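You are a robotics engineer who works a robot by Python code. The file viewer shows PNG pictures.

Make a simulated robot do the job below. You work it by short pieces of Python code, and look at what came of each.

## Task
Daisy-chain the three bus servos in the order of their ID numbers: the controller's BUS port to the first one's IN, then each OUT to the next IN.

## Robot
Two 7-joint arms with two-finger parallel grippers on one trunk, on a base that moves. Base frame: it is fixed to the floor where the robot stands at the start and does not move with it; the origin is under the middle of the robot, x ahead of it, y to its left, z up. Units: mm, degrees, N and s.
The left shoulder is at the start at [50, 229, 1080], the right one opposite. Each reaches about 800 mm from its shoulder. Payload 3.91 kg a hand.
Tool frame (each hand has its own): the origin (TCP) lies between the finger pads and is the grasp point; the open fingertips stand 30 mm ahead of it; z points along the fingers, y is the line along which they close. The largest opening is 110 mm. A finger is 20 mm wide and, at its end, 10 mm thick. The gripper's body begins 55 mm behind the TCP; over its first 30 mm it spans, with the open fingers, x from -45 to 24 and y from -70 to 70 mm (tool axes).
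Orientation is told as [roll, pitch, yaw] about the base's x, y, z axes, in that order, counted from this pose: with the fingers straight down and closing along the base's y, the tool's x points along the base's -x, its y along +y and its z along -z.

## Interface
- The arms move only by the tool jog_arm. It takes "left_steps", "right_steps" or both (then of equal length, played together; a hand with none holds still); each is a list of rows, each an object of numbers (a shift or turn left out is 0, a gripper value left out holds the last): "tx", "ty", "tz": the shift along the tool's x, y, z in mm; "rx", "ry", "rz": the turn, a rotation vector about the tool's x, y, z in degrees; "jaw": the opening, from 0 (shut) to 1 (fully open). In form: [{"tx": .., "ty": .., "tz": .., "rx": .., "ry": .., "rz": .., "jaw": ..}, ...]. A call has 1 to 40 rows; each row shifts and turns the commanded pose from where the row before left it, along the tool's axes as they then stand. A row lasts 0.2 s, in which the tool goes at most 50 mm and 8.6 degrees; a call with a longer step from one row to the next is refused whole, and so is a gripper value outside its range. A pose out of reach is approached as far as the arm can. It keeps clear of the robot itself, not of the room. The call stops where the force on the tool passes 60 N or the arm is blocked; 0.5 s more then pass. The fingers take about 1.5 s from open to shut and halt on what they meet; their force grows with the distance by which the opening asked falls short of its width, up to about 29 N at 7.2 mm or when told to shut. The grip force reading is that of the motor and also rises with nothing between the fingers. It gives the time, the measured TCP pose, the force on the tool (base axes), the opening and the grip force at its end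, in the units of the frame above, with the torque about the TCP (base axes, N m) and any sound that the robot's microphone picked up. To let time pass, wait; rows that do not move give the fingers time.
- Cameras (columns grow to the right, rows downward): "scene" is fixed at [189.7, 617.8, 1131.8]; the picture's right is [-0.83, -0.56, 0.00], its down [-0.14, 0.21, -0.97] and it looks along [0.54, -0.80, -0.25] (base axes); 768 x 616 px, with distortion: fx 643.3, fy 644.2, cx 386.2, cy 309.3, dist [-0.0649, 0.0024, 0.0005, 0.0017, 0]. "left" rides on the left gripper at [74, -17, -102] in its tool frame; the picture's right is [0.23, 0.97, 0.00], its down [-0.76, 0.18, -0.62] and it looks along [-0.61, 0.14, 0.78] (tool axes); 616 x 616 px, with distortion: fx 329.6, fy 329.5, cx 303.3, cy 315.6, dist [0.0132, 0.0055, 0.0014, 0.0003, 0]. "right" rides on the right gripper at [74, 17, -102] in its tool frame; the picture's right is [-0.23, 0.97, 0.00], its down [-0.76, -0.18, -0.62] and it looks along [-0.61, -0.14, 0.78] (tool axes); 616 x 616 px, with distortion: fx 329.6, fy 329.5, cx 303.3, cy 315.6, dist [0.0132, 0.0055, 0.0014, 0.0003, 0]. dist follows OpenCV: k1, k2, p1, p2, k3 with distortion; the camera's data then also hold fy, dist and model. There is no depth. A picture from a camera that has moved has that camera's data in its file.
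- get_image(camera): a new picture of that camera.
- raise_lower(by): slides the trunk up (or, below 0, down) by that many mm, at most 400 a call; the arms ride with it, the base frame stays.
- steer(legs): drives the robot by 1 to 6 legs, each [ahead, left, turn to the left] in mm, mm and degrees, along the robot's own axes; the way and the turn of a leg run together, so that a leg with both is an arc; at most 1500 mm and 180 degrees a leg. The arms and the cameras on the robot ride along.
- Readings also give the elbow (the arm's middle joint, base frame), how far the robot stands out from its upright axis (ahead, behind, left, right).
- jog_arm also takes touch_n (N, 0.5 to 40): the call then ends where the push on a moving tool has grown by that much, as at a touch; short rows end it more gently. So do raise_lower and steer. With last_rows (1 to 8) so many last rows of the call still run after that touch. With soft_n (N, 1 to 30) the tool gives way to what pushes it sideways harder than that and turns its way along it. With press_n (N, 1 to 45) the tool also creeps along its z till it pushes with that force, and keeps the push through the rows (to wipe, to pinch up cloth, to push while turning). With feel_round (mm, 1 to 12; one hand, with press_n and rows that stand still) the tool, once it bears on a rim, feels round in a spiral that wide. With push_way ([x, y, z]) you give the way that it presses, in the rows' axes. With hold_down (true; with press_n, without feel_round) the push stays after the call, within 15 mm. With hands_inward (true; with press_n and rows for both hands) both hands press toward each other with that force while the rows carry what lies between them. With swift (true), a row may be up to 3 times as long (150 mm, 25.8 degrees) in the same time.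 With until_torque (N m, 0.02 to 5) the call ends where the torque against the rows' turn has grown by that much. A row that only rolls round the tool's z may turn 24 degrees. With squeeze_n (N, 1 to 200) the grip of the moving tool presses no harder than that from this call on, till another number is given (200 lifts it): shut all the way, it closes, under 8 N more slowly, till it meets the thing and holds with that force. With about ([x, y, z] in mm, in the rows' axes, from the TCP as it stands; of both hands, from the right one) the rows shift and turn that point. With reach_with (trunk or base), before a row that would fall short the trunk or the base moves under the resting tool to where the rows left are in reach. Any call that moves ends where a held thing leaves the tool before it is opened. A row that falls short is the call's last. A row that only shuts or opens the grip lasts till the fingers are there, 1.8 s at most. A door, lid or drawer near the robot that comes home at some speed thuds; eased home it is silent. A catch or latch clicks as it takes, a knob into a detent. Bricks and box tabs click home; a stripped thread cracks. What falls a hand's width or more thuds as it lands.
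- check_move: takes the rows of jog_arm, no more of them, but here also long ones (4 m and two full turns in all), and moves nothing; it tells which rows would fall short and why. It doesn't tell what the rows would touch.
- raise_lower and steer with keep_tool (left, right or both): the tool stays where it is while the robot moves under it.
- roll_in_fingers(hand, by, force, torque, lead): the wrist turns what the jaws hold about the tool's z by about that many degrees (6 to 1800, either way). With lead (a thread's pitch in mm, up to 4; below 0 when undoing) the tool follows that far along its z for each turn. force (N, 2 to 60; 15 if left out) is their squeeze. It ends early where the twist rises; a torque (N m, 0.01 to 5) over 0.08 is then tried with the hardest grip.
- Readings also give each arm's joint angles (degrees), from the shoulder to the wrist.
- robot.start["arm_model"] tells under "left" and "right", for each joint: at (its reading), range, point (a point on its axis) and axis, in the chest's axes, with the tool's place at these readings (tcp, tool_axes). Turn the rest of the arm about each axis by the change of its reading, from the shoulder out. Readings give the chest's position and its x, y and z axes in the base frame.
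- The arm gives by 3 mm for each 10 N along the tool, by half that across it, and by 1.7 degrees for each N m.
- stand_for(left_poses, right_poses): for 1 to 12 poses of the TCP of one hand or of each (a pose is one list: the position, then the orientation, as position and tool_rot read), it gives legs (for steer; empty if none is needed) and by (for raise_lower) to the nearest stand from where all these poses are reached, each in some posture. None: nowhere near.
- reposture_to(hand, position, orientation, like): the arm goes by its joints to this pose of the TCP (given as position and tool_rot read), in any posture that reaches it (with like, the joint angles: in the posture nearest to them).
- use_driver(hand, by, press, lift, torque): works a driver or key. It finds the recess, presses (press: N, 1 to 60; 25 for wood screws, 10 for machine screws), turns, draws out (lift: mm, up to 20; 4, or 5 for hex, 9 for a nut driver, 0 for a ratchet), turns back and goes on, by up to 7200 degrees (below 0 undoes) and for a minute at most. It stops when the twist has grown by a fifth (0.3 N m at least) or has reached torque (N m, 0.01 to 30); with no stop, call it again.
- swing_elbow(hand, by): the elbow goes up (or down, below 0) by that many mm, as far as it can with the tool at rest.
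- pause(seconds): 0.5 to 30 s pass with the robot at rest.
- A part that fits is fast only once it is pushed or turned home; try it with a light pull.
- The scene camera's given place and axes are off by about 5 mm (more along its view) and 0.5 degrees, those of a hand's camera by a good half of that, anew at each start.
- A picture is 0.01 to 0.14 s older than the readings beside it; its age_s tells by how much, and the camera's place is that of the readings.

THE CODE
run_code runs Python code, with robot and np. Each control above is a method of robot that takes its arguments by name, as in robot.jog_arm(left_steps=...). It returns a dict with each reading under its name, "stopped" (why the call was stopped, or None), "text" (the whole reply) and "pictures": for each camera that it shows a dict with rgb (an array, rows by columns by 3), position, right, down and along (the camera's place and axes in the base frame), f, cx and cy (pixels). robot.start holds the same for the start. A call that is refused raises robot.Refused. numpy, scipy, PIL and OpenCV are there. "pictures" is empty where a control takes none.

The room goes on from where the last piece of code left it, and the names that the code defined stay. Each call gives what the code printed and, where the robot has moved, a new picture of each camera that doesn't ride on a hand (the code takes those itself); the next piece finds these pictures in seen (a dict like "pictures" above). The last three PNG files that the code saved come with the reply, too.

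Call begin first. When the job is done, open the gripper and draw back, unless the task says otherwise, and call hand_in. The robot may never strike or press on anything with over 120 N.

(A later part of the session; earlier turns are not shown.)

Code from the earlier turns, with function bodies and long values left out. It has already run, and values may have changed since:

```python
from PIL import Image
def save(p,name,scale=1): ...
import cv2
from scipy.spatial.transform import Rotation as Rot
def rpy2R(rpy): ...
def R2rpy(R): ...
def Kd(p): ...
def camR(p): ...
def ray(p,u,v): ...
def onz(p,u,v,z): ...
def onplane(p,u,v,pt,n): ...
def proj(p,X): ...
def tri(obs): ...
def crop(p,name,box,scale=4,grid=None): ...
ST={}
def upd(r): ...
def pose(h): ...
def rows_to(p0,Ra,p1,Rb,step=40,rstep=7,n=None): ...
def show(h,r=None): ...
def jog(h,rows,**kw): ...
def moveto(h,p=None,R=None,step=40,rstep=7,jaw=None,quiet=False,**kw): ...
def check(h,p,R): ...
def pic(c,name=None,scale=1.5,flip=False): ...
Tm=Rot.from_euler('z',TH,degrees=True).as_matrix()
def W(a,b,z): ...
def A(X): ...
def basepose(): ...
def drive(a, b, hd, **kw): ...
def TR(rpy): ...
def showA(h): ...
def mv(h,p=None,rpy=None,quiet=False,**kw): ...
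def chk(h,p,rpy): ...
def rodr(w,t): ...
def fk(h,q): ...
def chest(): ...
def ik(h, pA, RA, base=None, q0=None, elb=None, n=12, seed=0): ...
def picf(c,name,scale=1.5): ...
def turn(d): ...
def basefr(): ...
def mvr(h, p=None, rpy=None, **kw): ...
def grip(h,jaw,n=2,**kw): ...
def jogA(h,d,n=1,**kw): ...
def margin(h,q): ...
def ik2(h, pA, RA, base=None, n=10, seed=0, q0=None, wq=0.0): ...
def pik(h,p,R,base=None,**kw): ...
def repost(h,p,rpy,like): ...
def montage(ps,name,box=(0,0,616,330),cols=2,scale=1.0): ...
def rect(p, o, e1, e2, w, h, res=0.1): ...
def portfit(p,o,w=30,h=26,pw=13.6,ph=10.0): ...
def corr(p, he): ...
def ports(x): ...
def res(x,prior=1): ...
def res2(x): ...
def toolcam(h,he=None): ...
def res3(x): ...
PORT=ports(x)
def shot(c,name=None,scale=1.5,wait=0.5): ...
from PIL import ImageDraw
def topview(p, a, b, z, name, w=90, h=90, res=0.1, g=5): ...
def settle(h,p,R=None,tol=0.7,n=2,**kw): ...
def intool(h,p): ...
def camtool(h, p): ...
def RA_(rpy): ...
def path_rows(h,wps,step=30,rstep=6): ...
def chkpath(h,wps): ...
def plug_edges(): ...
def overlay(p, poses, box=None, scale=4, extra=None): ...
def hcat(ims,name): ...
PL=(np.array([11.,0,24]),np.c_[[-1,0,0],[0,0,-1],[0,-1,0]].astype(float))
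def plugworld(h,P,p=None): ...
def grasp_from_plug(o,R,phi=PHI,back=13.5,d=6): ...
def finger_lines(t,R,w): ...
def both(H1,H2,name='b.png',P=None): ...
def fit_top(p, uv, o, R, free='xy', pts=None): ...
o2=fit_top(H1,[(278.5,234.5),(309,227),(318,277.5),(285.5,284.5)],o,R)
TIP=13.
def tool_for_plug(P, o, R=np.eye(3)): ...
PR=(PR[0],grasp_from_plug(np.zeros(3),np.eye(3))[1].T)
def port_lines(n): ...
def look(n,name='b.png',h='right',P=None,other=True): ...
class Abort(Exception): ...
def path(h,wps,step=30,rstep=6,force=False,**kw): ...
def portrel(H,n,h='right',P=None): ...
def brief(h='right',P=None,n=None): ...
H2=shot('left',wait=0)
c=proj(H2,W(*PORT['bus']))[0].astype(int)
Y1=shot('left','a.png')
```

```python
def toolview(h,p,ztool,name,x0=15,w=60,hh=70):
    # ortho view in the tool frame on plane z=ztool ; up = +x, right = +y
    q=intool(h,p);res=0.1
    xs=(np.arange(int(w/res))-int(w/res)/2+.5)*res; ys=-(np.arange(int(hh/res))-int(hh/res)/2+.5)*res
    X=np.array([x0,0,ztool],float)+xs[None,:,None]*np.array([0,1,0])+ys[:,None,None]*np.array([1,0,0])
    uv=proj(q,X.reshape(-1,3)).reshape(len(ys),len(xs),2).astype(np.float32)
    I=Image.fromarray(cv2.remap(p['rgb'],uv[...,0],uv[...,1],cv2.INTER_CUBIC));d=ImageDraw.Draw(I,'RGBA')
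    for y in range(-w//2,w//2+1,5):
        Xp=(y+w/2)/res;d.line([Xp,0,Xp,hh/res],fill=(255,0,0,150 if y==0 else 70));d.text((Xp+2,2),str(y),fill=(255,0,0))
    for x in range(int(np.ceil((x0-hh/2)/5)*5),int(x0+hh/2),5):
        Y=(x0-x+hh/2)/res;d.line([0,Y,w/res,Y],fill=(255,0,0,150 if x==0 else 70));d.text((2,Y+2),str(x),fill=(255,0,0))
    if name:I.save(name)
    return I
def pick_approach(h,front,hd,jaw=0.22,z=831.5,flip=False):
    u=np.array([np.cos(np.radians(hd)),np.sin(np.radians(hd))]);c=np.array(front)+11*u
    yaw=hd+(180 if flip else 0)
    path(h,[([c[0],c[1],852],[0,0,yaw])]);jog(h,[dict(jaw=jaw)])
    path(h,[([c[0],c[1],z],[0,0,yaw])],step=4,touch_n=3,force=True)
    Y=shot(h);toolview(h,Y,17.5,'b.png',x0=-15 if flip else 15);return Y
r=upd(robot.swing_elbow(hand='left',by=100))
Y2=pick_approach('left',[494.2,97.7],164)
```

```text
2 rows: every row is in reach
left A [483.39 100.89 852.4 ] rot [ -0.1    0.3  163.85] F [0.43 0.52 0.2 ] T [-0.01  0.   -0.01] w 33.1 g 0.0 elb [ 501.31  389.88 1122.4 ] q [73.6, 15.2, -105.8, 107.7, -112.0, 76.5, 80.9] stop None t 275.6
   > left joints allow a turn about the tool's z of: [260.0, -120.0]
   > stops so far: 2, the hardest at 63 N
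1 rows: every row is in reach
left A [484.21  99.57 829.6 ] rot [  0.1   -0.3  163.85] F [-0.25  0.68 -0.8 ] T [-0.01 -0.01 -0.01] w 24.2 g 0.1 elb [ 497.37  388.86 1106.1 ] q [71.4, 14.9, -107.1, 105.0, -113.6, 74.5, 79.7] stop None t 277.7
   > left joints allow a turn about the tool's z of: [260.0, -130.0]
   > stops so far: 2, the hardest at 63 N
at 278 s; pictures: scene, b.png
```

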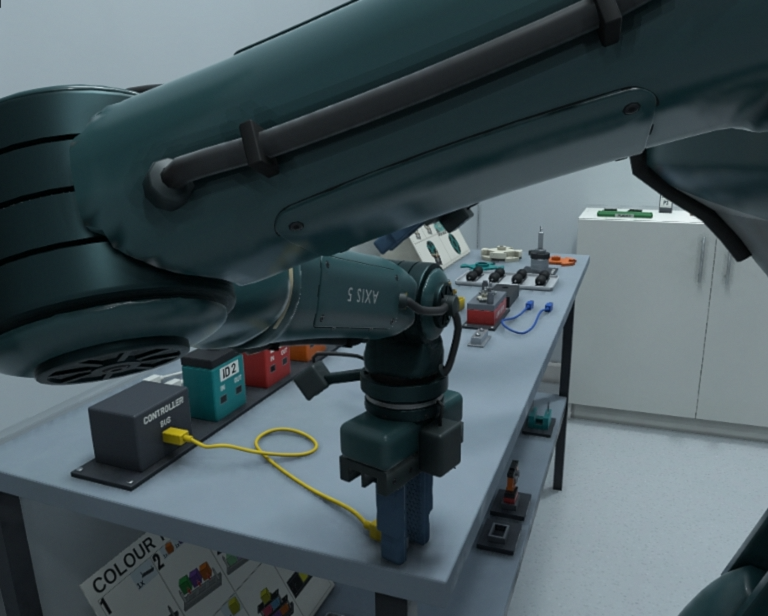

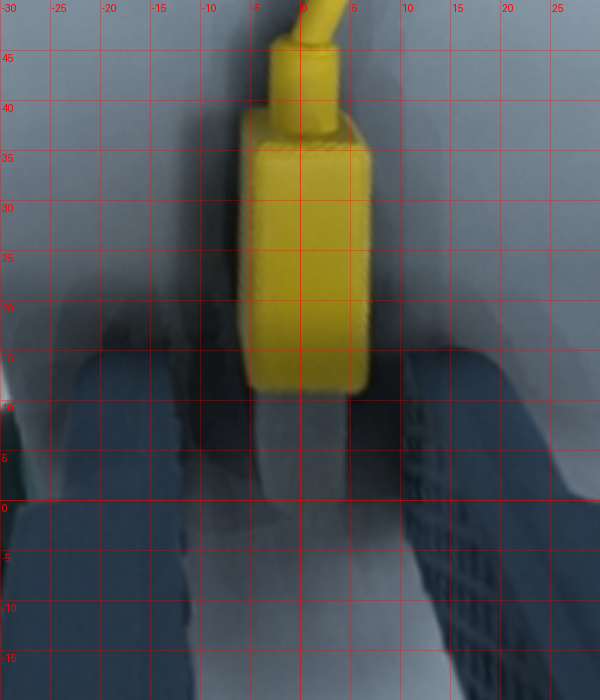

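```python
jog('left',[dict(tx=-0.4,ty=0.7)])
grip('left',0.0,n=3)
jogA('left',[0,0,25],3)
Y4=shot('left');toolview('left',Y4,17.5,'a.png')
wps=[([540,60,930],[0,0,130]),([600,10,950],[-40,0,70]),([650,-40,950],[-90,0,0])]
path('left',wps)
Y5=shot('left');overlay(Y5,[plugworld('left',PL,Y5)]).save('b.png')
```

```text
left A [482.75 100.33 830.6 ] rot [  0.2   -0.2  163.85] F [ 0.19  0.37 -1.  ] T [ 0.    0.   -0.02] w 7.2 g 28.9 elb [ 498.33  389.04 1109.2 ] q [71.4, 14.8, -107.1, 105.2, -113.7, 74.6, 79.9] stop None t 279.9
   > left joints allow a turn about the tool's z of: [260.0, -130.0]
   > stops so far: 2, the hardest at 63 N
25 rows: every row is in reach
left A [652.38 -40.09 950.8 ] rot [-90.1   -0.1    0.15] F [-0.22 -0.05 -0.5 ] T [ 0.   -0.03  0.04] w 7.2 g 29.2 elb [ 500.55  358.31 1104.5 ] q [70.9, 9.2, -112.2, 62.4, -146.5, -42.7, -48.8] stop None t 288.7
   > left joints allow a turn about the tool's z of: [130.0, -230.0]
   > stops so far: 2, the hardest at 63 N
at 289 s; pictures: scene, a.png, b.png
```

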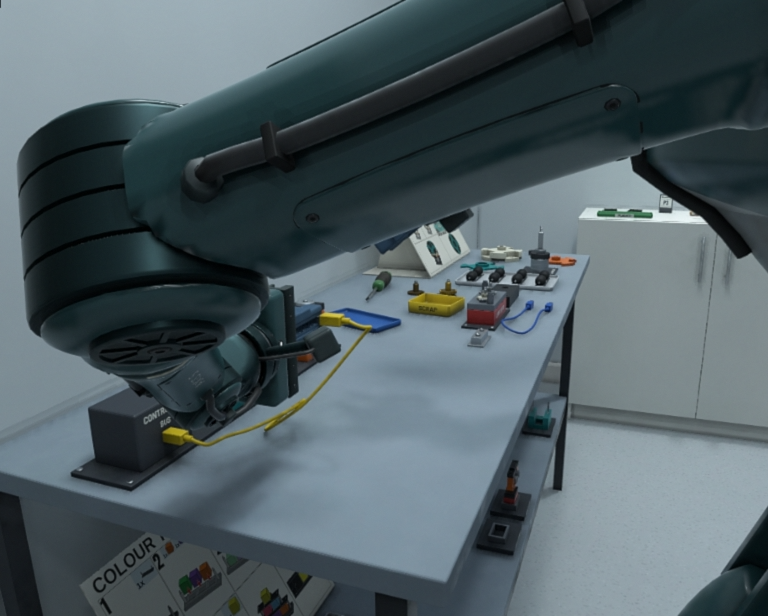

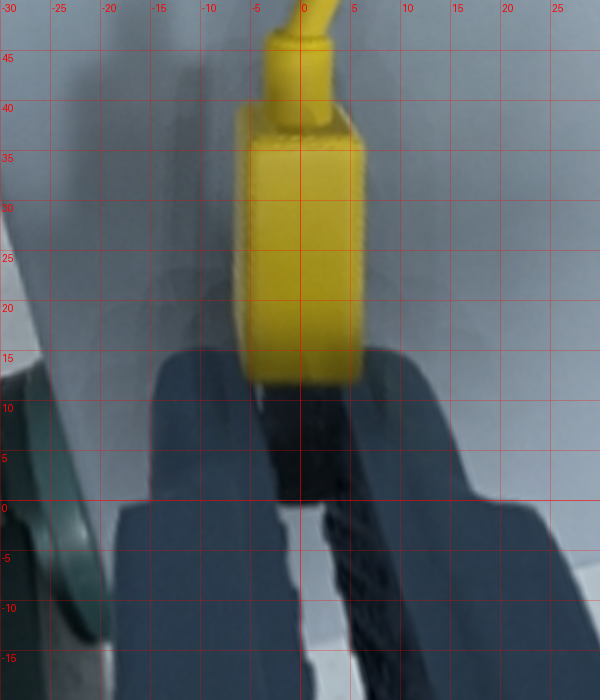

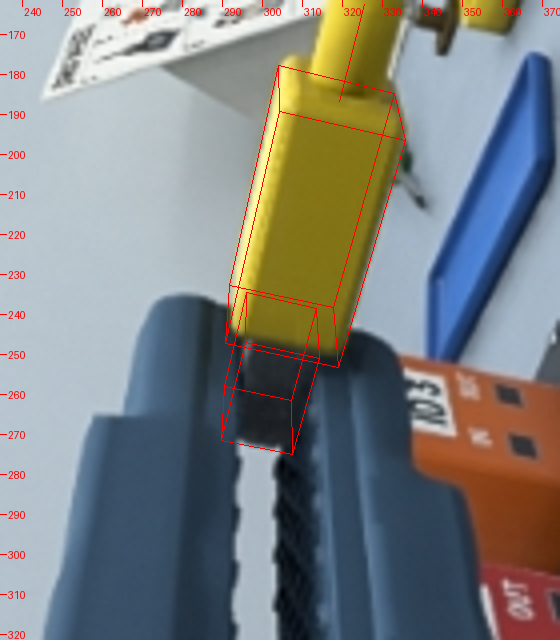

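```python
PL=(np.array([11.8,0,24]),PL[1])
path('right',[([610,-200,1000],[0,35,215])])
H1=shot('right','a.png');crop(seen['scene'],'b.png',(150,290,400,470),4)
```

```text
5 rows: every row is in reach
right A [ 608.34 -199.65 1002.  ] rot [   0.2    34.9  -144.75] F [-0.24 -0.15 -0.9 ] T [ 0.03 -0.07 -0.01] w 21.8 g 0.0 elb [ 286.65 -432.31 1242.3 ] q [122.6, 78.4, -137.2, 120.4, 83.4, -39.1, -172.7] stop None t 291.4
   > right joints allow a turn about the tool's z of: [340.0, 0.0]
   > stops so far: 2, the hardest at 63 N
at 292 s; pictures: scene, a.png, b.png
```

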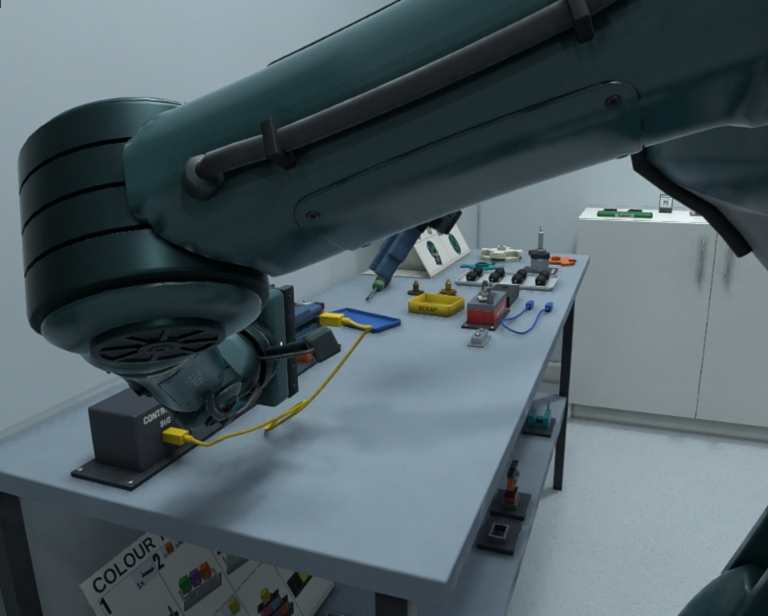

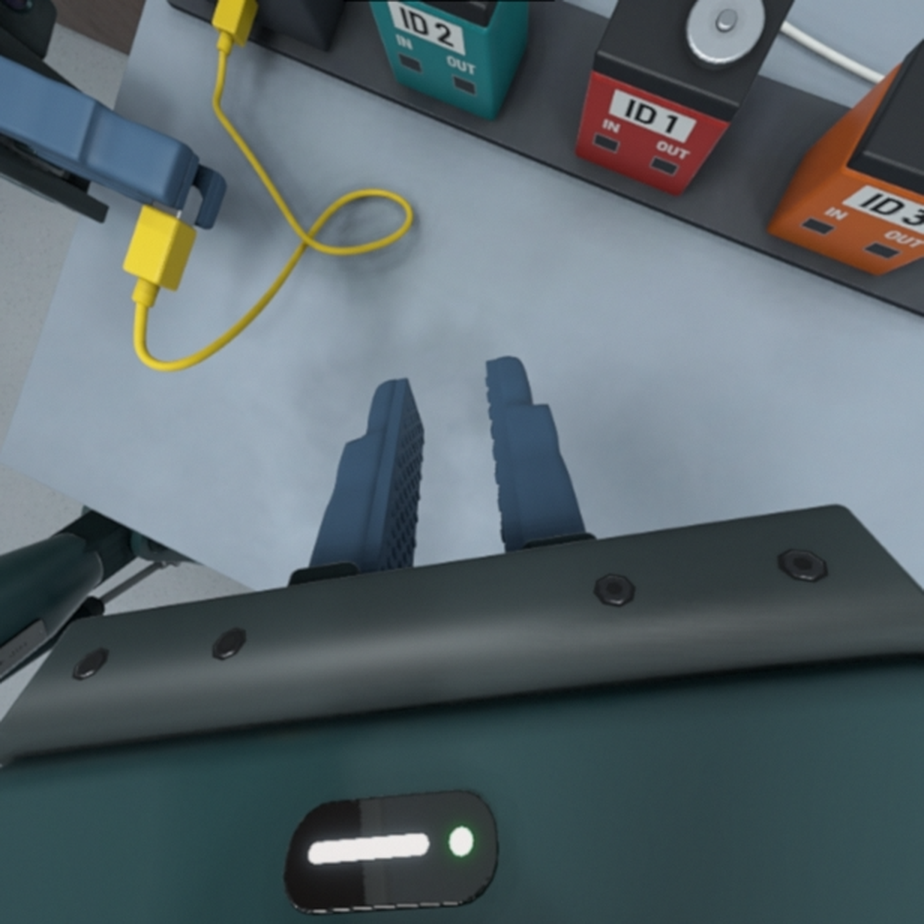

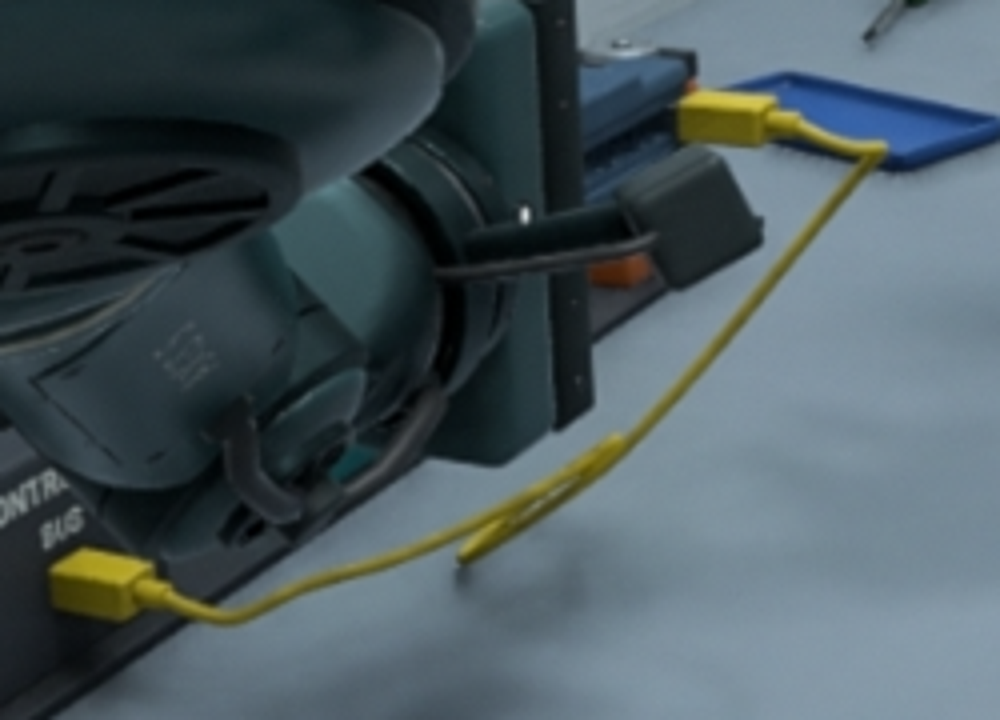

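```python
def hand_pre(off=(-2.5,1.0,0),back=8,jaw=0.24):
    o,R=plugworld('left',PL);o=o+W(*off)
    g,G=grasp_from_plug(o,R)
    jog('right',[dict(jaw=jaw)])
    path('right',[(A(g-60*G[:,2])+[0,-50,10],Tm.T@G),(A(g-45*G[:,2]),Tm.T@G)],step=25)
    path('right',[(A(g-back*G[:,2]),Tm.T@G)],step=8,touch_n=3)
    H1=shot('right');H2=shot('left',wait=0);both(H1,H2);return H1,H2
H1,H2=hand_pre()
```

```text
7 rows: right hand would fall short: row 5 (row 5: joint 4 at its end (1 is at the shoulder); short by 15.0 mm and 6.0 degrees; another posture of the arm reaches the last pose; with reach_with the robot looks for a place from which the rows are in reach)
Traceback (most recent call last):
  File "code70", line 9, in <module>
    H1,H2=hand_pre()
          ~~~~~~~~^^
  File "code70", line 6, in hand_pre
    path('right',[(A(g-60*G[:,2])+[0,-50,10],Tm.T@G),(A(g-45*G[:,2]),Tm.T@G)],step=25)
    ~~~~^^^^^^^^^^^^^^^^^^^^^^^^^^^^^^^^^^^^^^^^^^^^^^^^^^^^^^^^^^^^^^^^^^^^^^^^^^^^^^
  File "code59", line 4, in path
    if not chkpath(h,wps) and not force: raise Abort('not in reach')
                                         ^^^^^^^^^^^^^^^^^^^^^^^^^^^
Abort: not in reach
at 293 s; pictures: scene
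```

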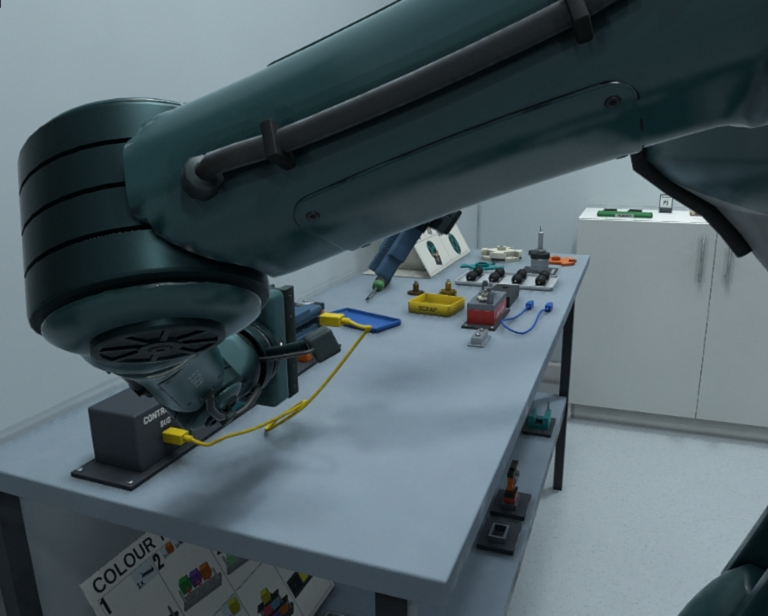

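```python
path('left',[([680,-20,940],[-90,0,0])])
H1,H2=hand_pre()
```

```text
1 rows: every row is in reach
left A [680.54 -20.42 940.3 ] rot [-90.1   -0.1    0.15] F [-0.7  -0.35 -0.2 ] T [ 0.01 -0.01 -0.02] w 7.2 g 29.1 elb [ 499.74  350.49 1100.9 ] q [70.5, 7.1, -114.5, 52.3, -147.7, -50.3, -44.7] stop None t 293.3
   > left joints allow a turn about the tool's z of: [130.0, -220.0]
   > stops so far: 2, the hardest at 63 N
7 rows: every row is in reach
right A [600.62 -43.93 984.9 ] rot [   0.1    50.   -179.75] F [-1.06  1.17  0.  ] T [ 0.02 -0.    0.01] w 26.7 g 0.1 elb [ 453.59 -323.68 1207.9 ] q [91.6, 42.4, -116.0, 133.5, 22.4, -80.9, -73.4] stop None t 296.0
   > right joints allow a turn about the tool's z of: [330.0, -130.0]
   > stops so far: 2, the hardest at 63 N
1 rows: every row is in reach
right A [627.47 -42.45 958.9 ] rot [   0.2    50.   -179.65] F [-0.8  -0.33 -0.2 ] T [-0.02  0.    0.04] w 26.7 g 0.1 elb [ 458.78 -322.13 1197.1 ] q [89.0, 40.9, -116.7, 126.3, 20.1, -75.8, -74.1] stop None t 298.0
   > right joints allow a turn about the tool's z of: [330.0, -120.0]
   > stops so far: 2, the hardest at 63 N
at 298 s; pictures: scene, b.png
```

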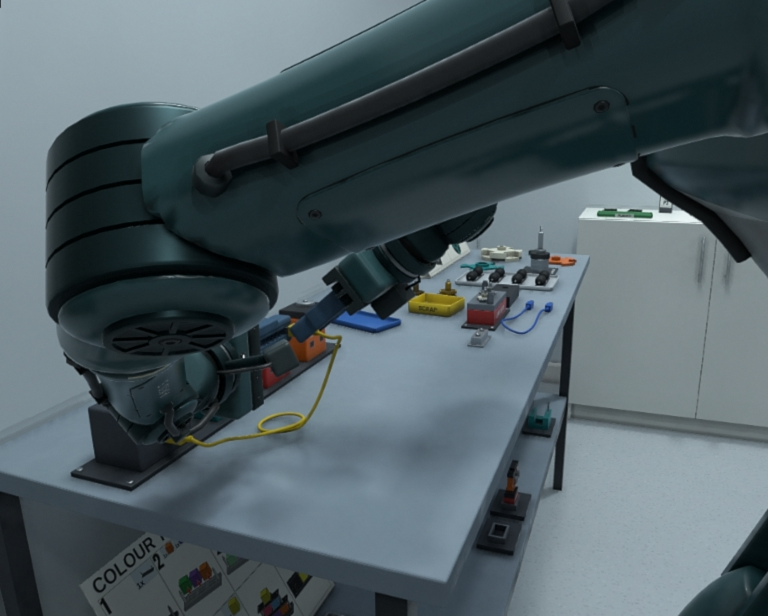

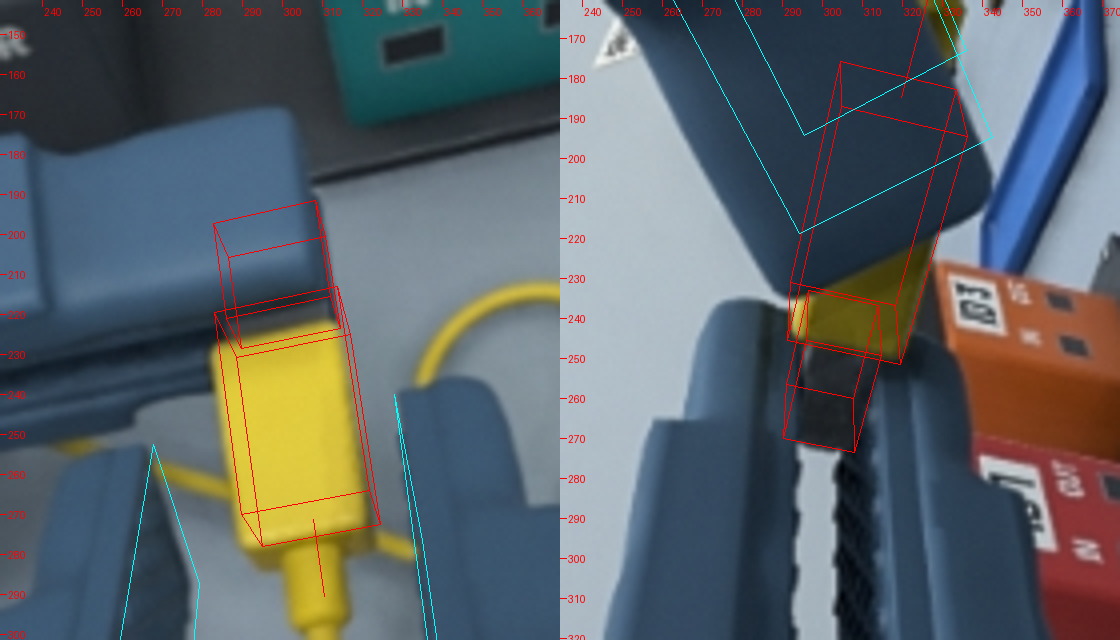

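```python
def hand_fin(uv,dz=0):
    global o2,Rw
    o,Rw=plugworld('left',PL,H2);o=o+dz*Rw[:,2]
    o2=fit_top(H1,uv,o,Rw);fit_top(H1,uv,o,Rw,'xyz')
    t,Rr=camtool('right',H1);g,G=grasp_from_plug(o2,Rw)
    d=Rr.T@(g-t);print(d,Rot.from_matrix(Rr.T@G).as_rotvec(degrees=True))
    jog('right',[dict(tx=float(d[0]/2),ty=float(d[1]/2),tz=float(d[2]/2))]*2,touch_n=3);showA('right')
    a=shot('right');b=shot('left',wait=0)
    hcat([overlay(a,[plugworld('right',PR,a)]),overlay(b,[plugworld('left',PL,b)])],'b.png');return a,b
H1,H2=hand_fin([(282.3,227.3),(313,220.5),(321,270.5),(289,277.5)],dz=-1)
```

```text
shift [-2.8   0.94  0.  ] res [ 0.03 -0.59 -0.1  -0.2  -0.13  0.91  0.19 -0.16]
shift [-2.36  1.06 -1.06] res [ 0.18 -0.42 -0.18  0.03 -0.28  0.74  0.29 -0.38]
[1.65 0.94 8.9 ] [-0.28  0.07  0.33]
right A [636.58 -43.46 955.4 ] rot [   0.2    50.   -179.65] F [-0.27  0.17  0.4 ] T [-0.    0.04  0.02] w 26.7 g 0.1 elb [ 457.64 -316.93 1196.2 ] q [88.6, 40.7, -116.8, 124.4, 19.9, -74.2, -74.5] stop None t 299.4
   > right joints allow a turn about the tool's z of: [330.0, -120.0]
   > stops so far: 2, the hardest at 63 N
at 300 s; pictures: scene, b.png
```

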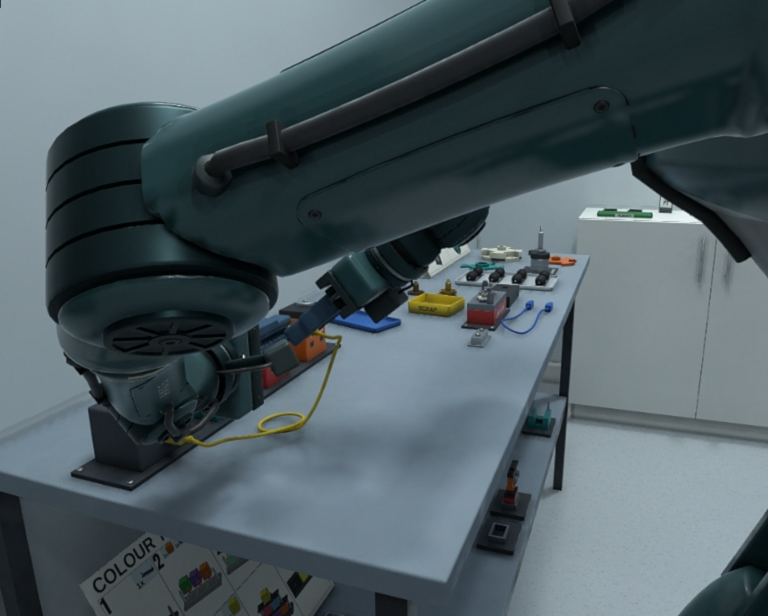

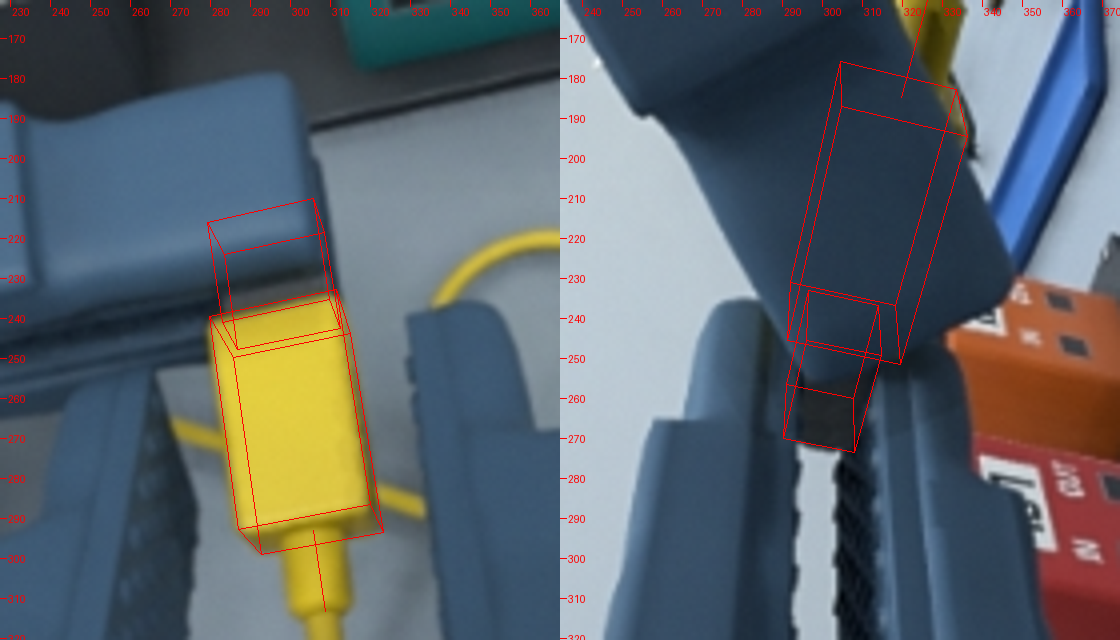

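```python
PR0=(PR[0].copy(),PR[1].copy())
def hand_close():
    grip('right',0.0,n=3)
    if not 12.5<ST['right_gripper_width']<15.5: raise Abort('bad grip')
    grip('left',0.25)
    jog('left',[dict(tz=-15)]*3+[dict(jaw=1.0,tz=-20)])
    a=shot('right');b=shot('left',wait=0)
    hcat([overlay(a,[plugworld('right',PR,a)]),overlay(b,[plugworld('right',PR,a)])],'b.png');return a,b
PR=(PR0[0]+PR0[1]@np.array([-0.3,0,-0.8]),PR0[1])
H1,H2=hand_close()
```

```text
right A [636.32 -43.71 955.5 ] rot [   0.2    50.   -179.65] F [ 0.29 -0.07  0.  ] T [0.   0.01 0.03] w 14.0 g 29.0 elb [ 458.55 -319.61 1194.8 ] q [88.7, 40.8, -116.8, 124.4, 19.9, -74.2, -74.5] stop None t 301.0
   > right joints allow a turn about the tool's z of: [330.0, -120.0]
   > stops so far: 2, the hardest at 63 N
left A [681.85 -20.53 939.8 ] rot [-89.9    0.    -0.35] F [-0.03  0.31  0.6 ] T [-0.02  0.01  0.02] w 27.9 g 0.0 elb [ 498.66  343.76 1102.5 ] q [71.6, 6.8, -116.0, 52.3, -146.2, -50.9, -44.7] stop None t 302.2
   > left joints allow a turn about the tool's z of: [130.0, -220.0]
   > stops so far: 2, the hardest at 63 N
at 304 s; pictures: scene, b.png
```

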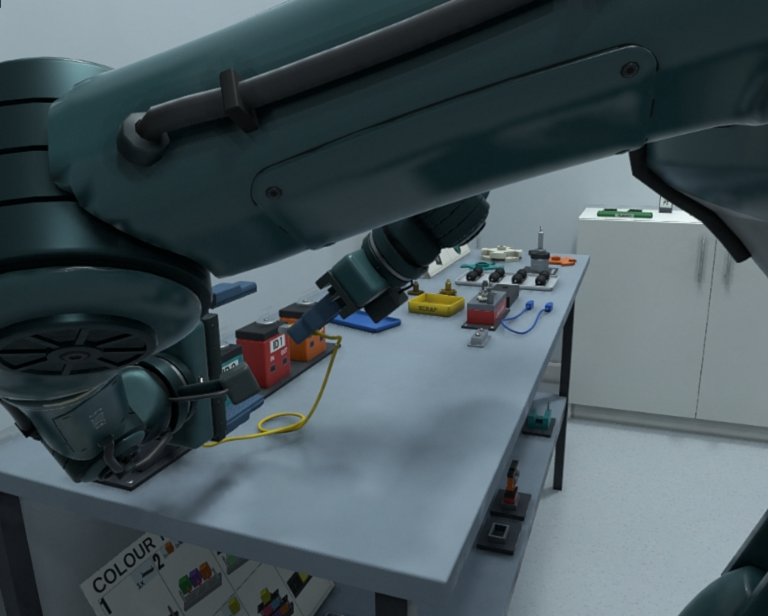

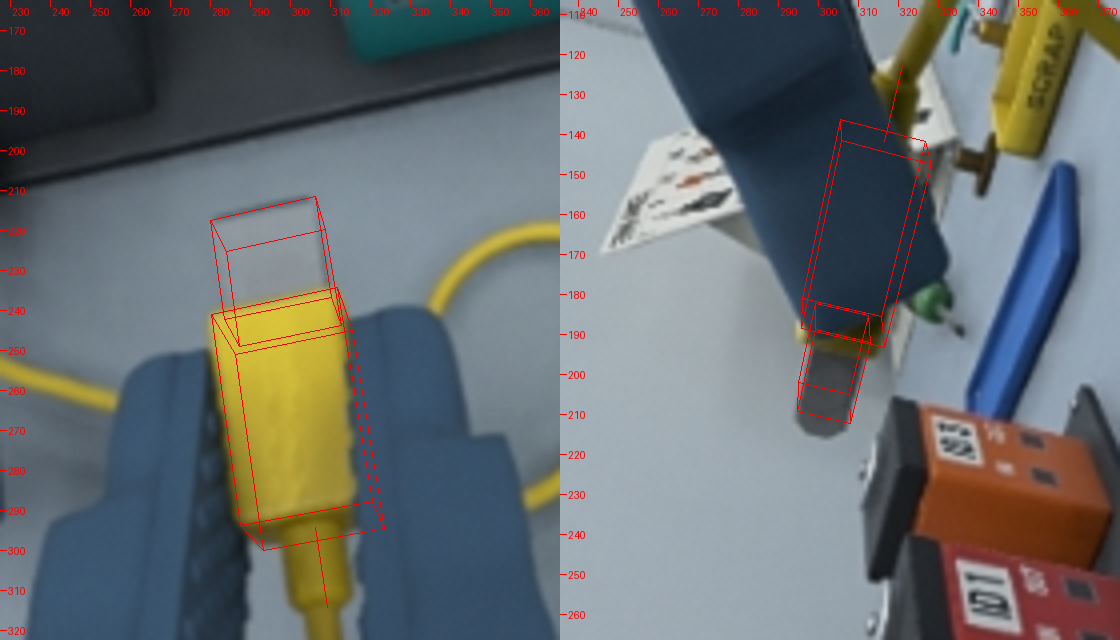

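```python
def to_port(n,gap=8,via=None):
    g,G=tool_for_plug(PR,PORT[n]-[TIP+gap,0,0])
    path('right',(via or [])+[(g+[-35,0,35],G),(g+[-10,0,0],G)],step=15,touch_n=5)
    path('right',[(g,G)],step=5,touch_n=3)
    H1,H2=look(n);portrel(H1,n);return H1,H2
H1,H2=to_port('in1',via=[([650,-140,920],None)])
save(H1,'a.png',1.5)
```

```text
6 rows: every row is in reach
right A [ 719.26 -188.88  847.5 ] rot [  0.1   50.   179.75] F [ 0.08 -0.53 -0.3 ] T [ 0.01 -0.   -0.01] w 13.9 g 28.6 elb [ 420.66 -361.85 1164.2 ] q [80.6, 50.5, -123.3, 96.3, 5.6, -40.0, -73.6] stop None t 313.9
   > right joints allow a turn about the tool's z of: [360.0, -120.0]
   > stops so far: 2, the hardest at 63 N
1 rows: every row is in reach
right A [ 732.66 -189.98  846.5 ] rot [   0.     50.   -179.55] F [-0.03  0.31  0.4 ] T [0.01 0.03 0.04] w 14.0 g 29.1 elb [ 423.52 -356.25 1162.7 ] q [80.8, 49.1, -123.2, 93.2, 6.8, -37.7, -74.4] stop None t 315.0
   > right joints allow a turn about the tool's z of: [360.0, -120.0]
   > stops so far: 2, the hardest at 63 N
tip by camera pose [-6.44 -2.35  0.63]
port seen [ 0.  -0.9  0.6] 0.95 port - tip [ 6.44  1.45 -0.03] plug axis [ 1.    0.01 -0.  ] wide [-0.01  1.   -0.  ]
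at 315 s; pictures: scene, b.png, a.png
```

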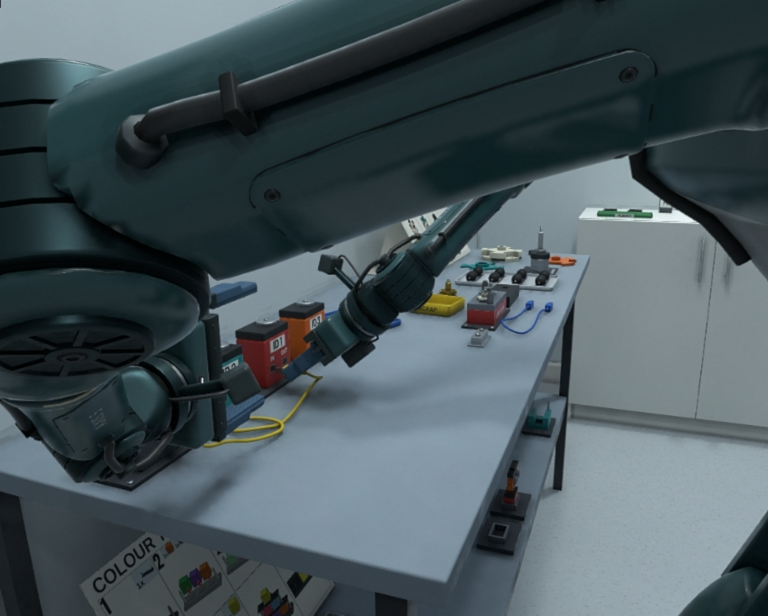

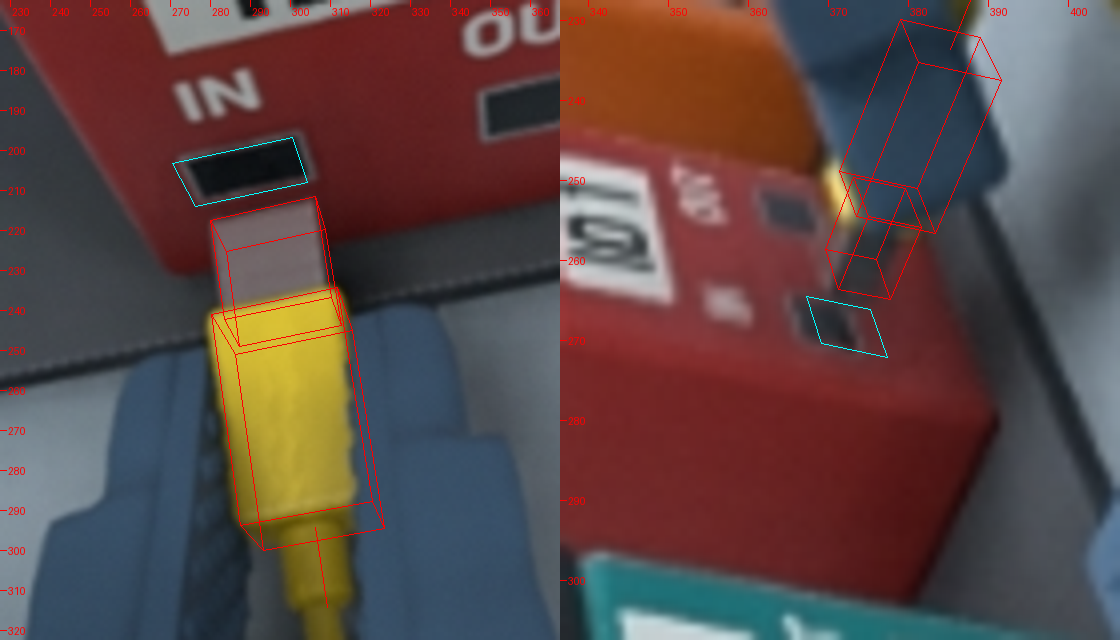

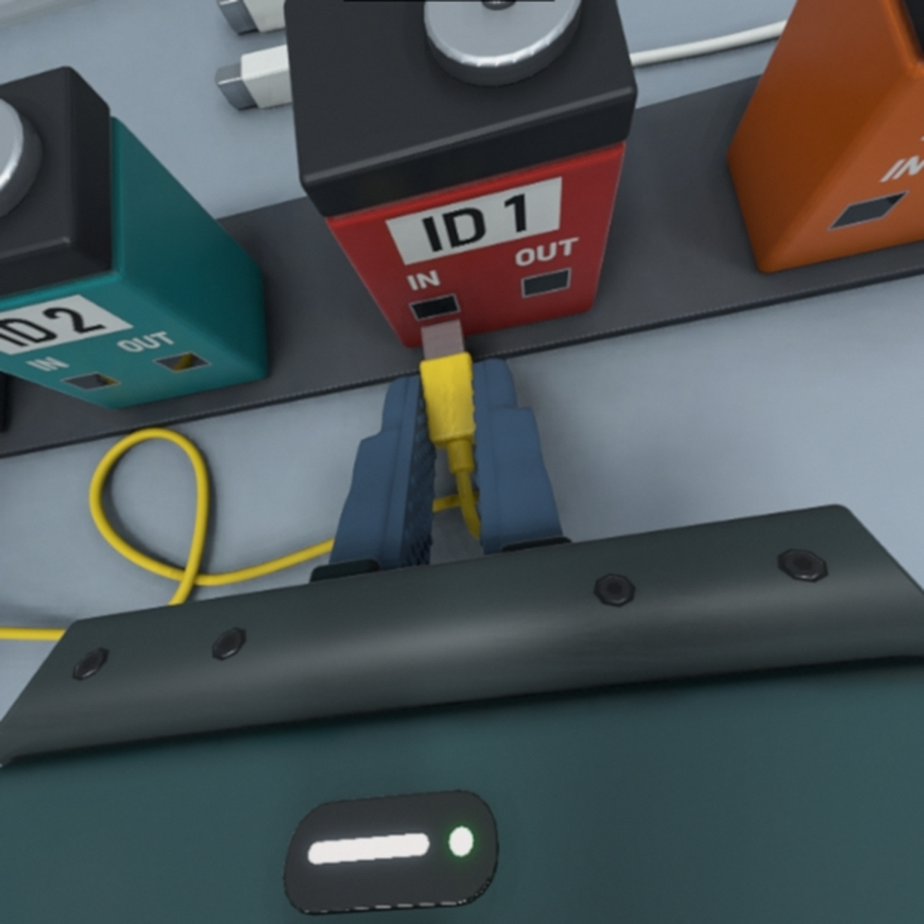

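```python
def depth(n,h='right'):
    p,R=pose(h);return (A(p+R@(PR[0]+TIP*PR[1][:,0]))-PORT[n])[0]
def push_in(n,fmax=16):
    snapped=False
    for i in range(20):
        jogA('right',[2 if not snapped else 1.2,0,0],2);brief(n=n)
        F=A(ST['right_wrist_force'])
        if snapped: break
        if 'snap' in ST['text'] or 'click' in ST['text']: snapped=True;continue
        if (depth(n)<2.5 and -F[0]>7) or -F[0]>fmax or np.hypot(F[1],F[2])>9: break
    return snapped
jogA('right',[3,1.5,0],2)
H1,H2=look('in1','a.png');portrel(H1,'in1')
print(push_in('in1'))
H1,H2=look('in1','b.png')
```

```text
tip by camera pose [-4.33 -0.25  0.22]
port seen [ 0.   0.2 -0.8] 0.95 port - tip [ 4.33  0.45 -1.02] plug axis [ 1.    0.01 -0.  ] wide [-0.01  1.   -0.  ]
tip [-2.05  2.    0.36] F [0.44 0.1  0.3 ] T [0.   0.02 0.02] w 13.9 []
tip [-0.19  0.74 -1.44] F [-0.31 -0.03  0.5 ] T [-0.01  0.   -0.03] w 13.9 []
tip [2.39 0.97 0.12] F [-0.65 -0.15  0.2 ] T [-0.01 -0.04  0.  ] w 14.0 []
tip [3.51 0.42 0.42] F [-2.37 -0.47  1.3 ] T [-0.02 -0.03  0.  ] w 14.0 []
tip [5.88 0.89 0.62] F [-2.17  0.82  1.4 ] T [ 0.   -0.04 -0.02] w 13.9 []
tip [ 6.6   1.41 -0.58] F [-4.34 -0.11  2.2 ] T [ 0.04 -0.06  0.01] w 13.9 []
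tip [ 6.66  0.56 -0.34] F [-6.92 -1.04  3.4 ] T [-0.   -0.01  0.  ] w 13.9 []
tip [ 8.15  1.34 -0.31] F [-10.91  -0.51   4.8 ] T [ 0.01 -0.01 -0.03] w 13.9 []
tip [10.97  0.67 -0.61] F [-8.21 -0.84  3.9 ] T [-0.02 -0.01 -0.05] w 13.9 ['heard: snap']
tip [11.5   0.67 -0.61] F [-8.67 -0.63  3.4 ] T [ 0.01 -0.01 -0.03] w 13.9 []
True
tip by camera pose [11.93  0.63  0.7 ]
at 324 s; pictures: scene, a.png, b.png
```

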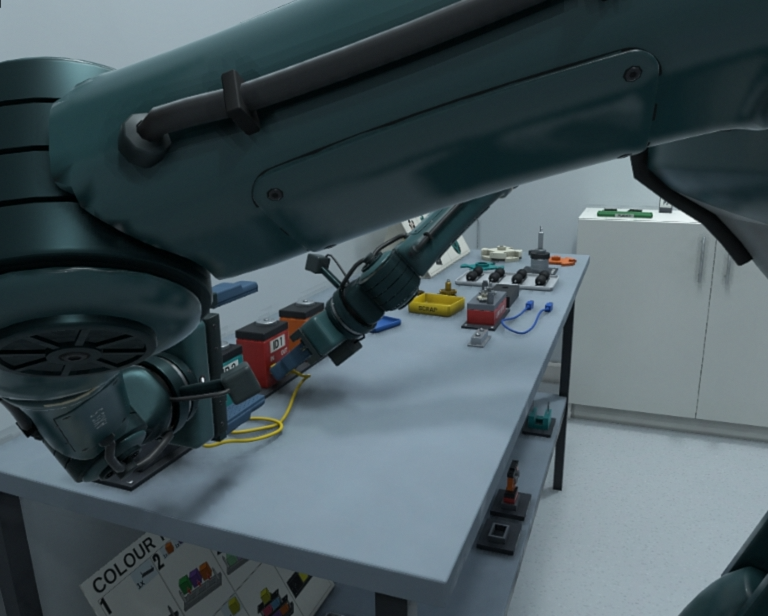

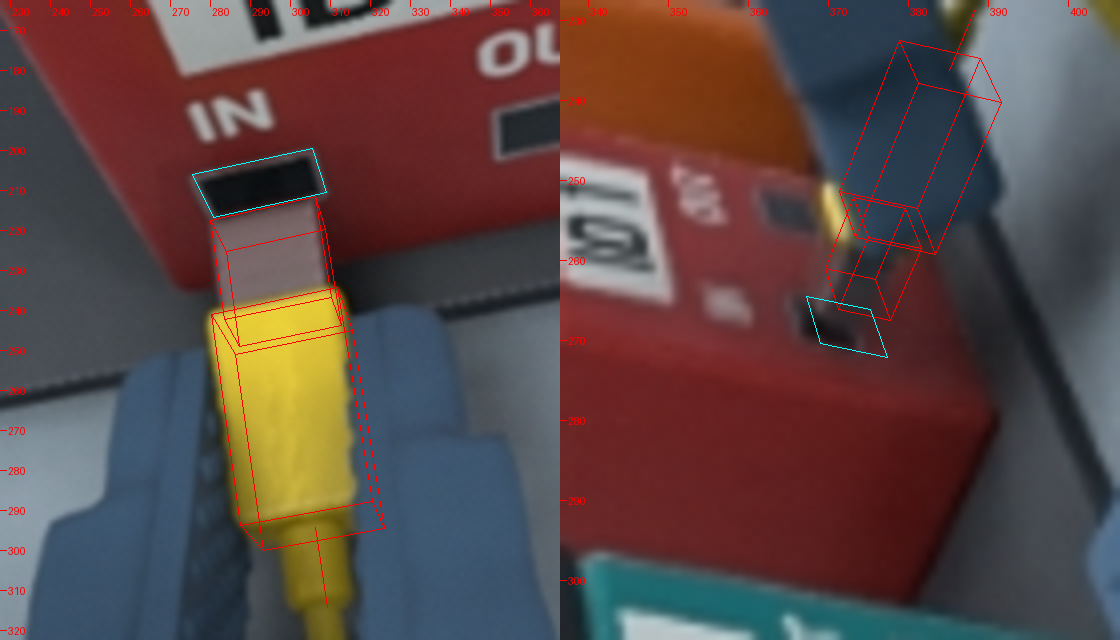

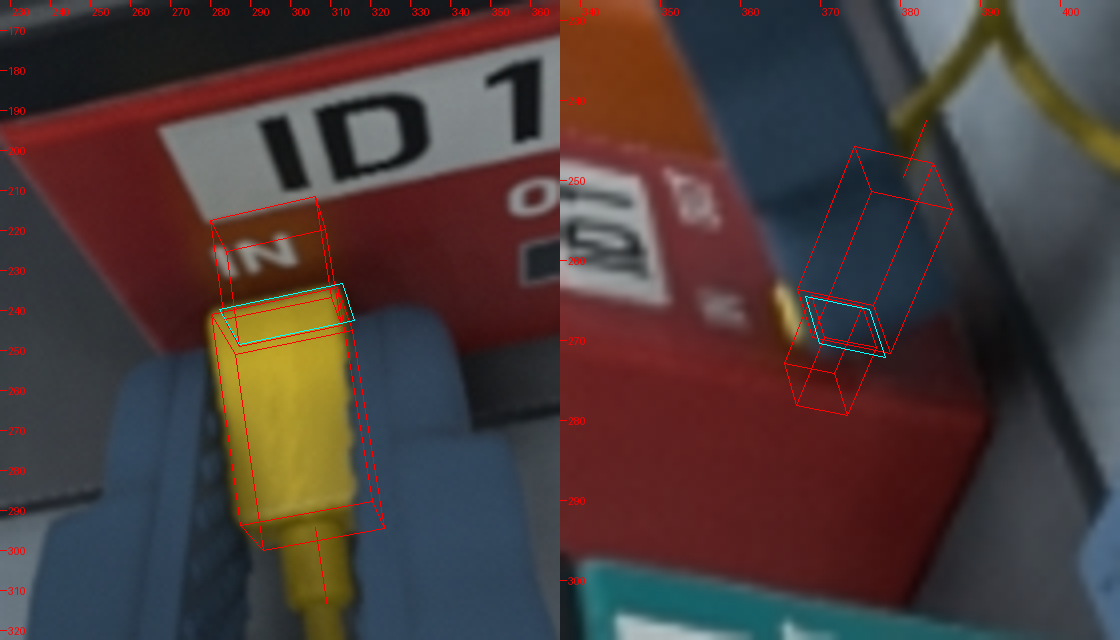

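```python
def seat_and_release(n,jaw=0.19):
    for i in range(4):
        if -A(ST['right_wrist_force'])[0]>13: break
        jogA('right',[1.2,0,0],1);upd(robot.pause(seconds=0.5));brief(n=n)
    for i in range(8):
        F=A(ST['right_wrist_force'])
        if F[0]>1.8: break
        d=np.array([-min(2.5,max(0.7,(2.5-F[0])*0.3)),0,0])+np.clip(F*[0,0.1,0.1],-.4,.4)
        jogA('right',d,1);upd(robot.pause(seconds=0.5));brief(n=n)
    jogA('right',[0.9,0,0],1);brief(n=n)
    grip('right',jaw)
    jog('right',[dict(tz=-10)]*5);showA('right')
    return shot('right','b.png')
H1=seat_and_release('in1')
```

```text
tip [13.52  1.92 -0.01] F [-11.39  -0.4    4.  ] T [-0.01 -0.01  0.01] w 14.0 []
tip [13.49  1.92  0.01] F [-12.51  -0.75   4.8 ] T [-0.02  0.01 -0.02] w 13.9 []
tip [13.59  1.9   0.01] F [-14.27  -1.26   5.1 ] T [-0.06  0.04 -0.06] w 13.9 []
tip [13.59  1.97  0.01] F [-10.36   0.08   3.7 ] T [-0.    0.03 -0.02] w 13.9 []
tip [13.56  1.82 -0.07] F [-5.14  1.31  0.1 ] T [0.01 0.04 0.01] w 13.9 []
tip [13.55  1.92  0.06] F [-0.24 -0.15 -0.3 ] T [-0.01  0.02  0.05] w 14.0 []
tip [13.55  1.76 -0.04] F [ 2.05 -0.89  0.3 ] T [ 0.01  0.05 -0.01] w 13.9 []
tip [13.55  1.76 -0.04] F [ 0.17 -0.14  0.3 ] T [-0.01 -0.02  0.  ] w 13.9 []
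right A [ 752.54 -187.58  847.1 ] rot [   0.     50.   -179.75] F [ 0.47 -0.62 -0.8 ] T [0.01 0.02 0.01] w 20.8 g 0.0 elb [ 434.22 -342.23 1160.2 ] q [81.0, 46.5, -122.9, 88.8, 9.2, -35.5, -75.5] stop None t 331.4
   > right joints allow a turn about the tool's z of: [360.0, -120.0]
   > stops so far: 2, the hardest at 63 N
right A [ 714.4  -188.56  879.1 ] rot [   0.1    50.   -179.75] F [-0.06  0.63  0.2 ] T [-0.01  0.01  0.02] w 20.8 g 0.1 elb [ 408.95 -369.26 1182.8 ] q [85.3, 53.7, -123.9, 102.0, 9.7, -41.6, -77.9] stop None t 332.8
   > right joints allow a turn about the tool's z of: [360.0, -110.0]
   > stops so far: 2, the hardest at 63 N
at 333 s; pictures: scene, b.png
```

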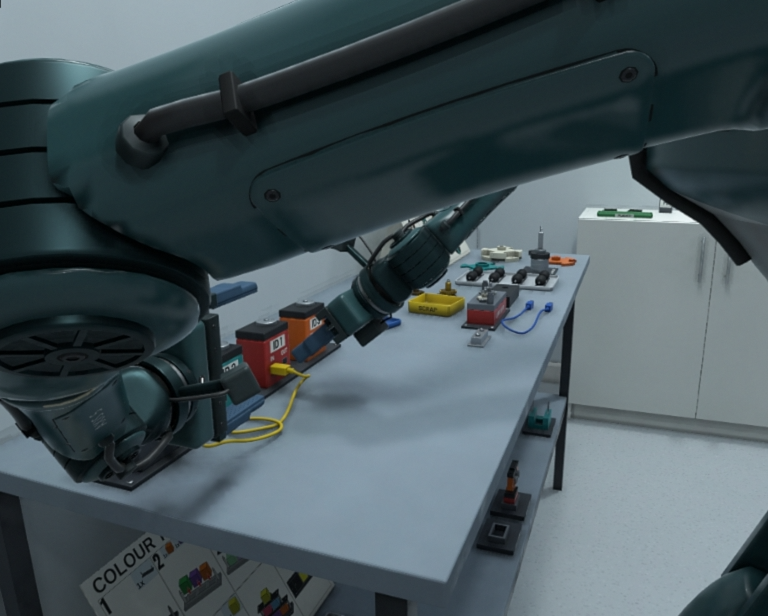

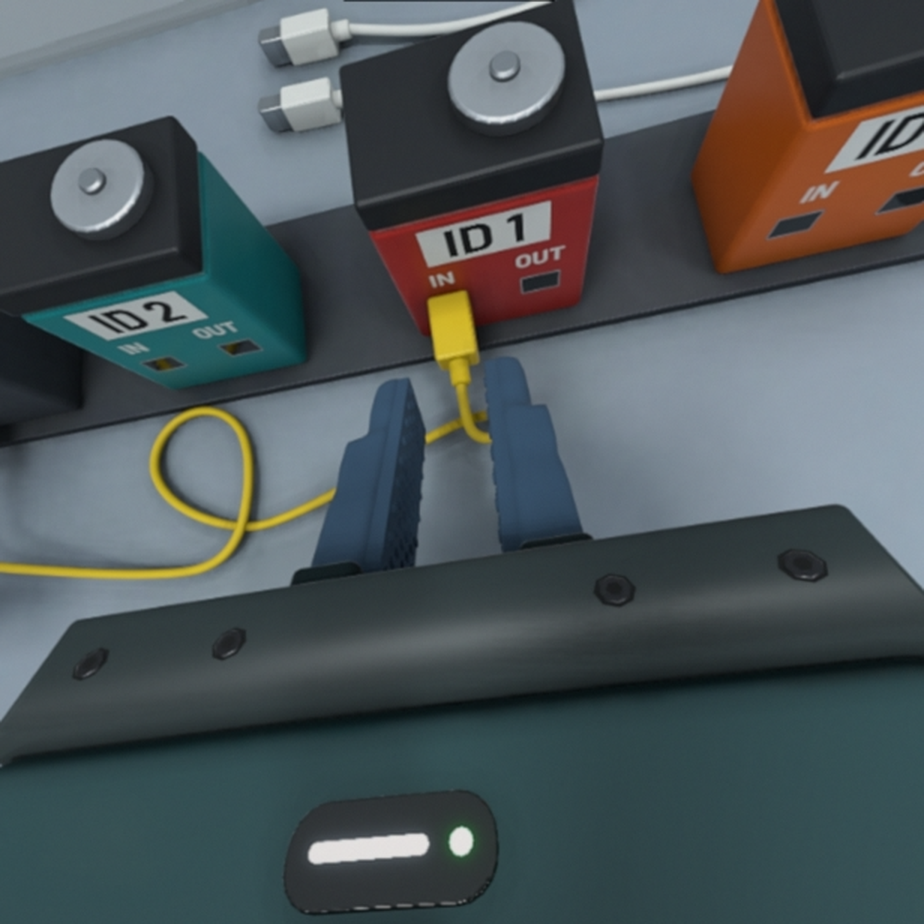

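```python
import datetime;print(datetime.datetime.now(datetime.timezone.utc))
path('right',[([640,-200,960],[0,50,180])])
H1=shot('right','a.png')
path('right',[([640,-260,1120],[0,40,180])])
path('left',[([620,150,1050],[-60,0,0]),([560,200,1100],[0,0,0])])
for B in [(150,-600,-30,1210),(150,-800,0,1210),(150,-700,-20,1210)]:
    pik('left',[490,-790,831],[0,0,-90],B,n=6,q0=np.array([73,6,-107,101,-111,76,-140]))
```

```text
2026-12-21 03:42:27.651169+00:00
3 rows: every row is in reach
right A [ 636.55 -200.23  960.  ] rot [   0.1    50.   -179.65] F [ 0.65  0.15 -0.2 ] T [ 0.01 -0.01  0.04] w 20.8 g 0.0 elb [ 329.54 -420.73 1212.7 ] q [94.3, 71.3, -123.2, 125.2, 16.1, -49.9, -90.3] stop None t 334.6
   > right joints allow a turn about the tool's z of: [280.0, -90.0]
   > stops so far: 2, the hardest at 63 N
4 rows: every row is in reach
right A [ 642.29 -261.37 1120.6 ] rot [ -0.4   40.2  179.85] F [-0.22 -0.05  0.9 ] T [-0.01  0.    0.03] w 20.8 g 0.1 elb [ 277.07 -436.32 1236.5 ] q [118.7, 81.4, -110.5, 120.8, 70.9, -64.0, -135.5] stop None t 336.9
   > right joints allow a turn about the tool's z of: [300.0, -30.0]
   > stops so far: 2, the hardest at 63 N
12 rows: left hand would fall short: row 6, 7, 8, 9, 10, 11, 12 (row 6: joint 3, 5 at its end (1 is at the shoulder); short by 11.0 mm and 7.0 degrees; another posture of the arm reaches the last pose; with reach_with the robot looks for a place from which the rows are in reach)
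Traceback (most recent call last):
  File "code77", line 6, in <module>
    path('left',[([620,150,1050],[-60,0,0]),([560,200,1100],[0,0,0])])
    ~~~~^^^^^^^^^^^^^^^^^^^^^^^^^^^^^^^^^^^^^^^^^^^^^^^^^^^^^^^^^^^^^^
  File "code59", line 4, in path
    if not chkpath(h,wps) and not force: raise Abort('not in reach')
                                         ^^^^^^^^^^^^^^^^^^^^^^^^^^^
Abort: not in reach
at 337 s; pictures: scene, a.png
```

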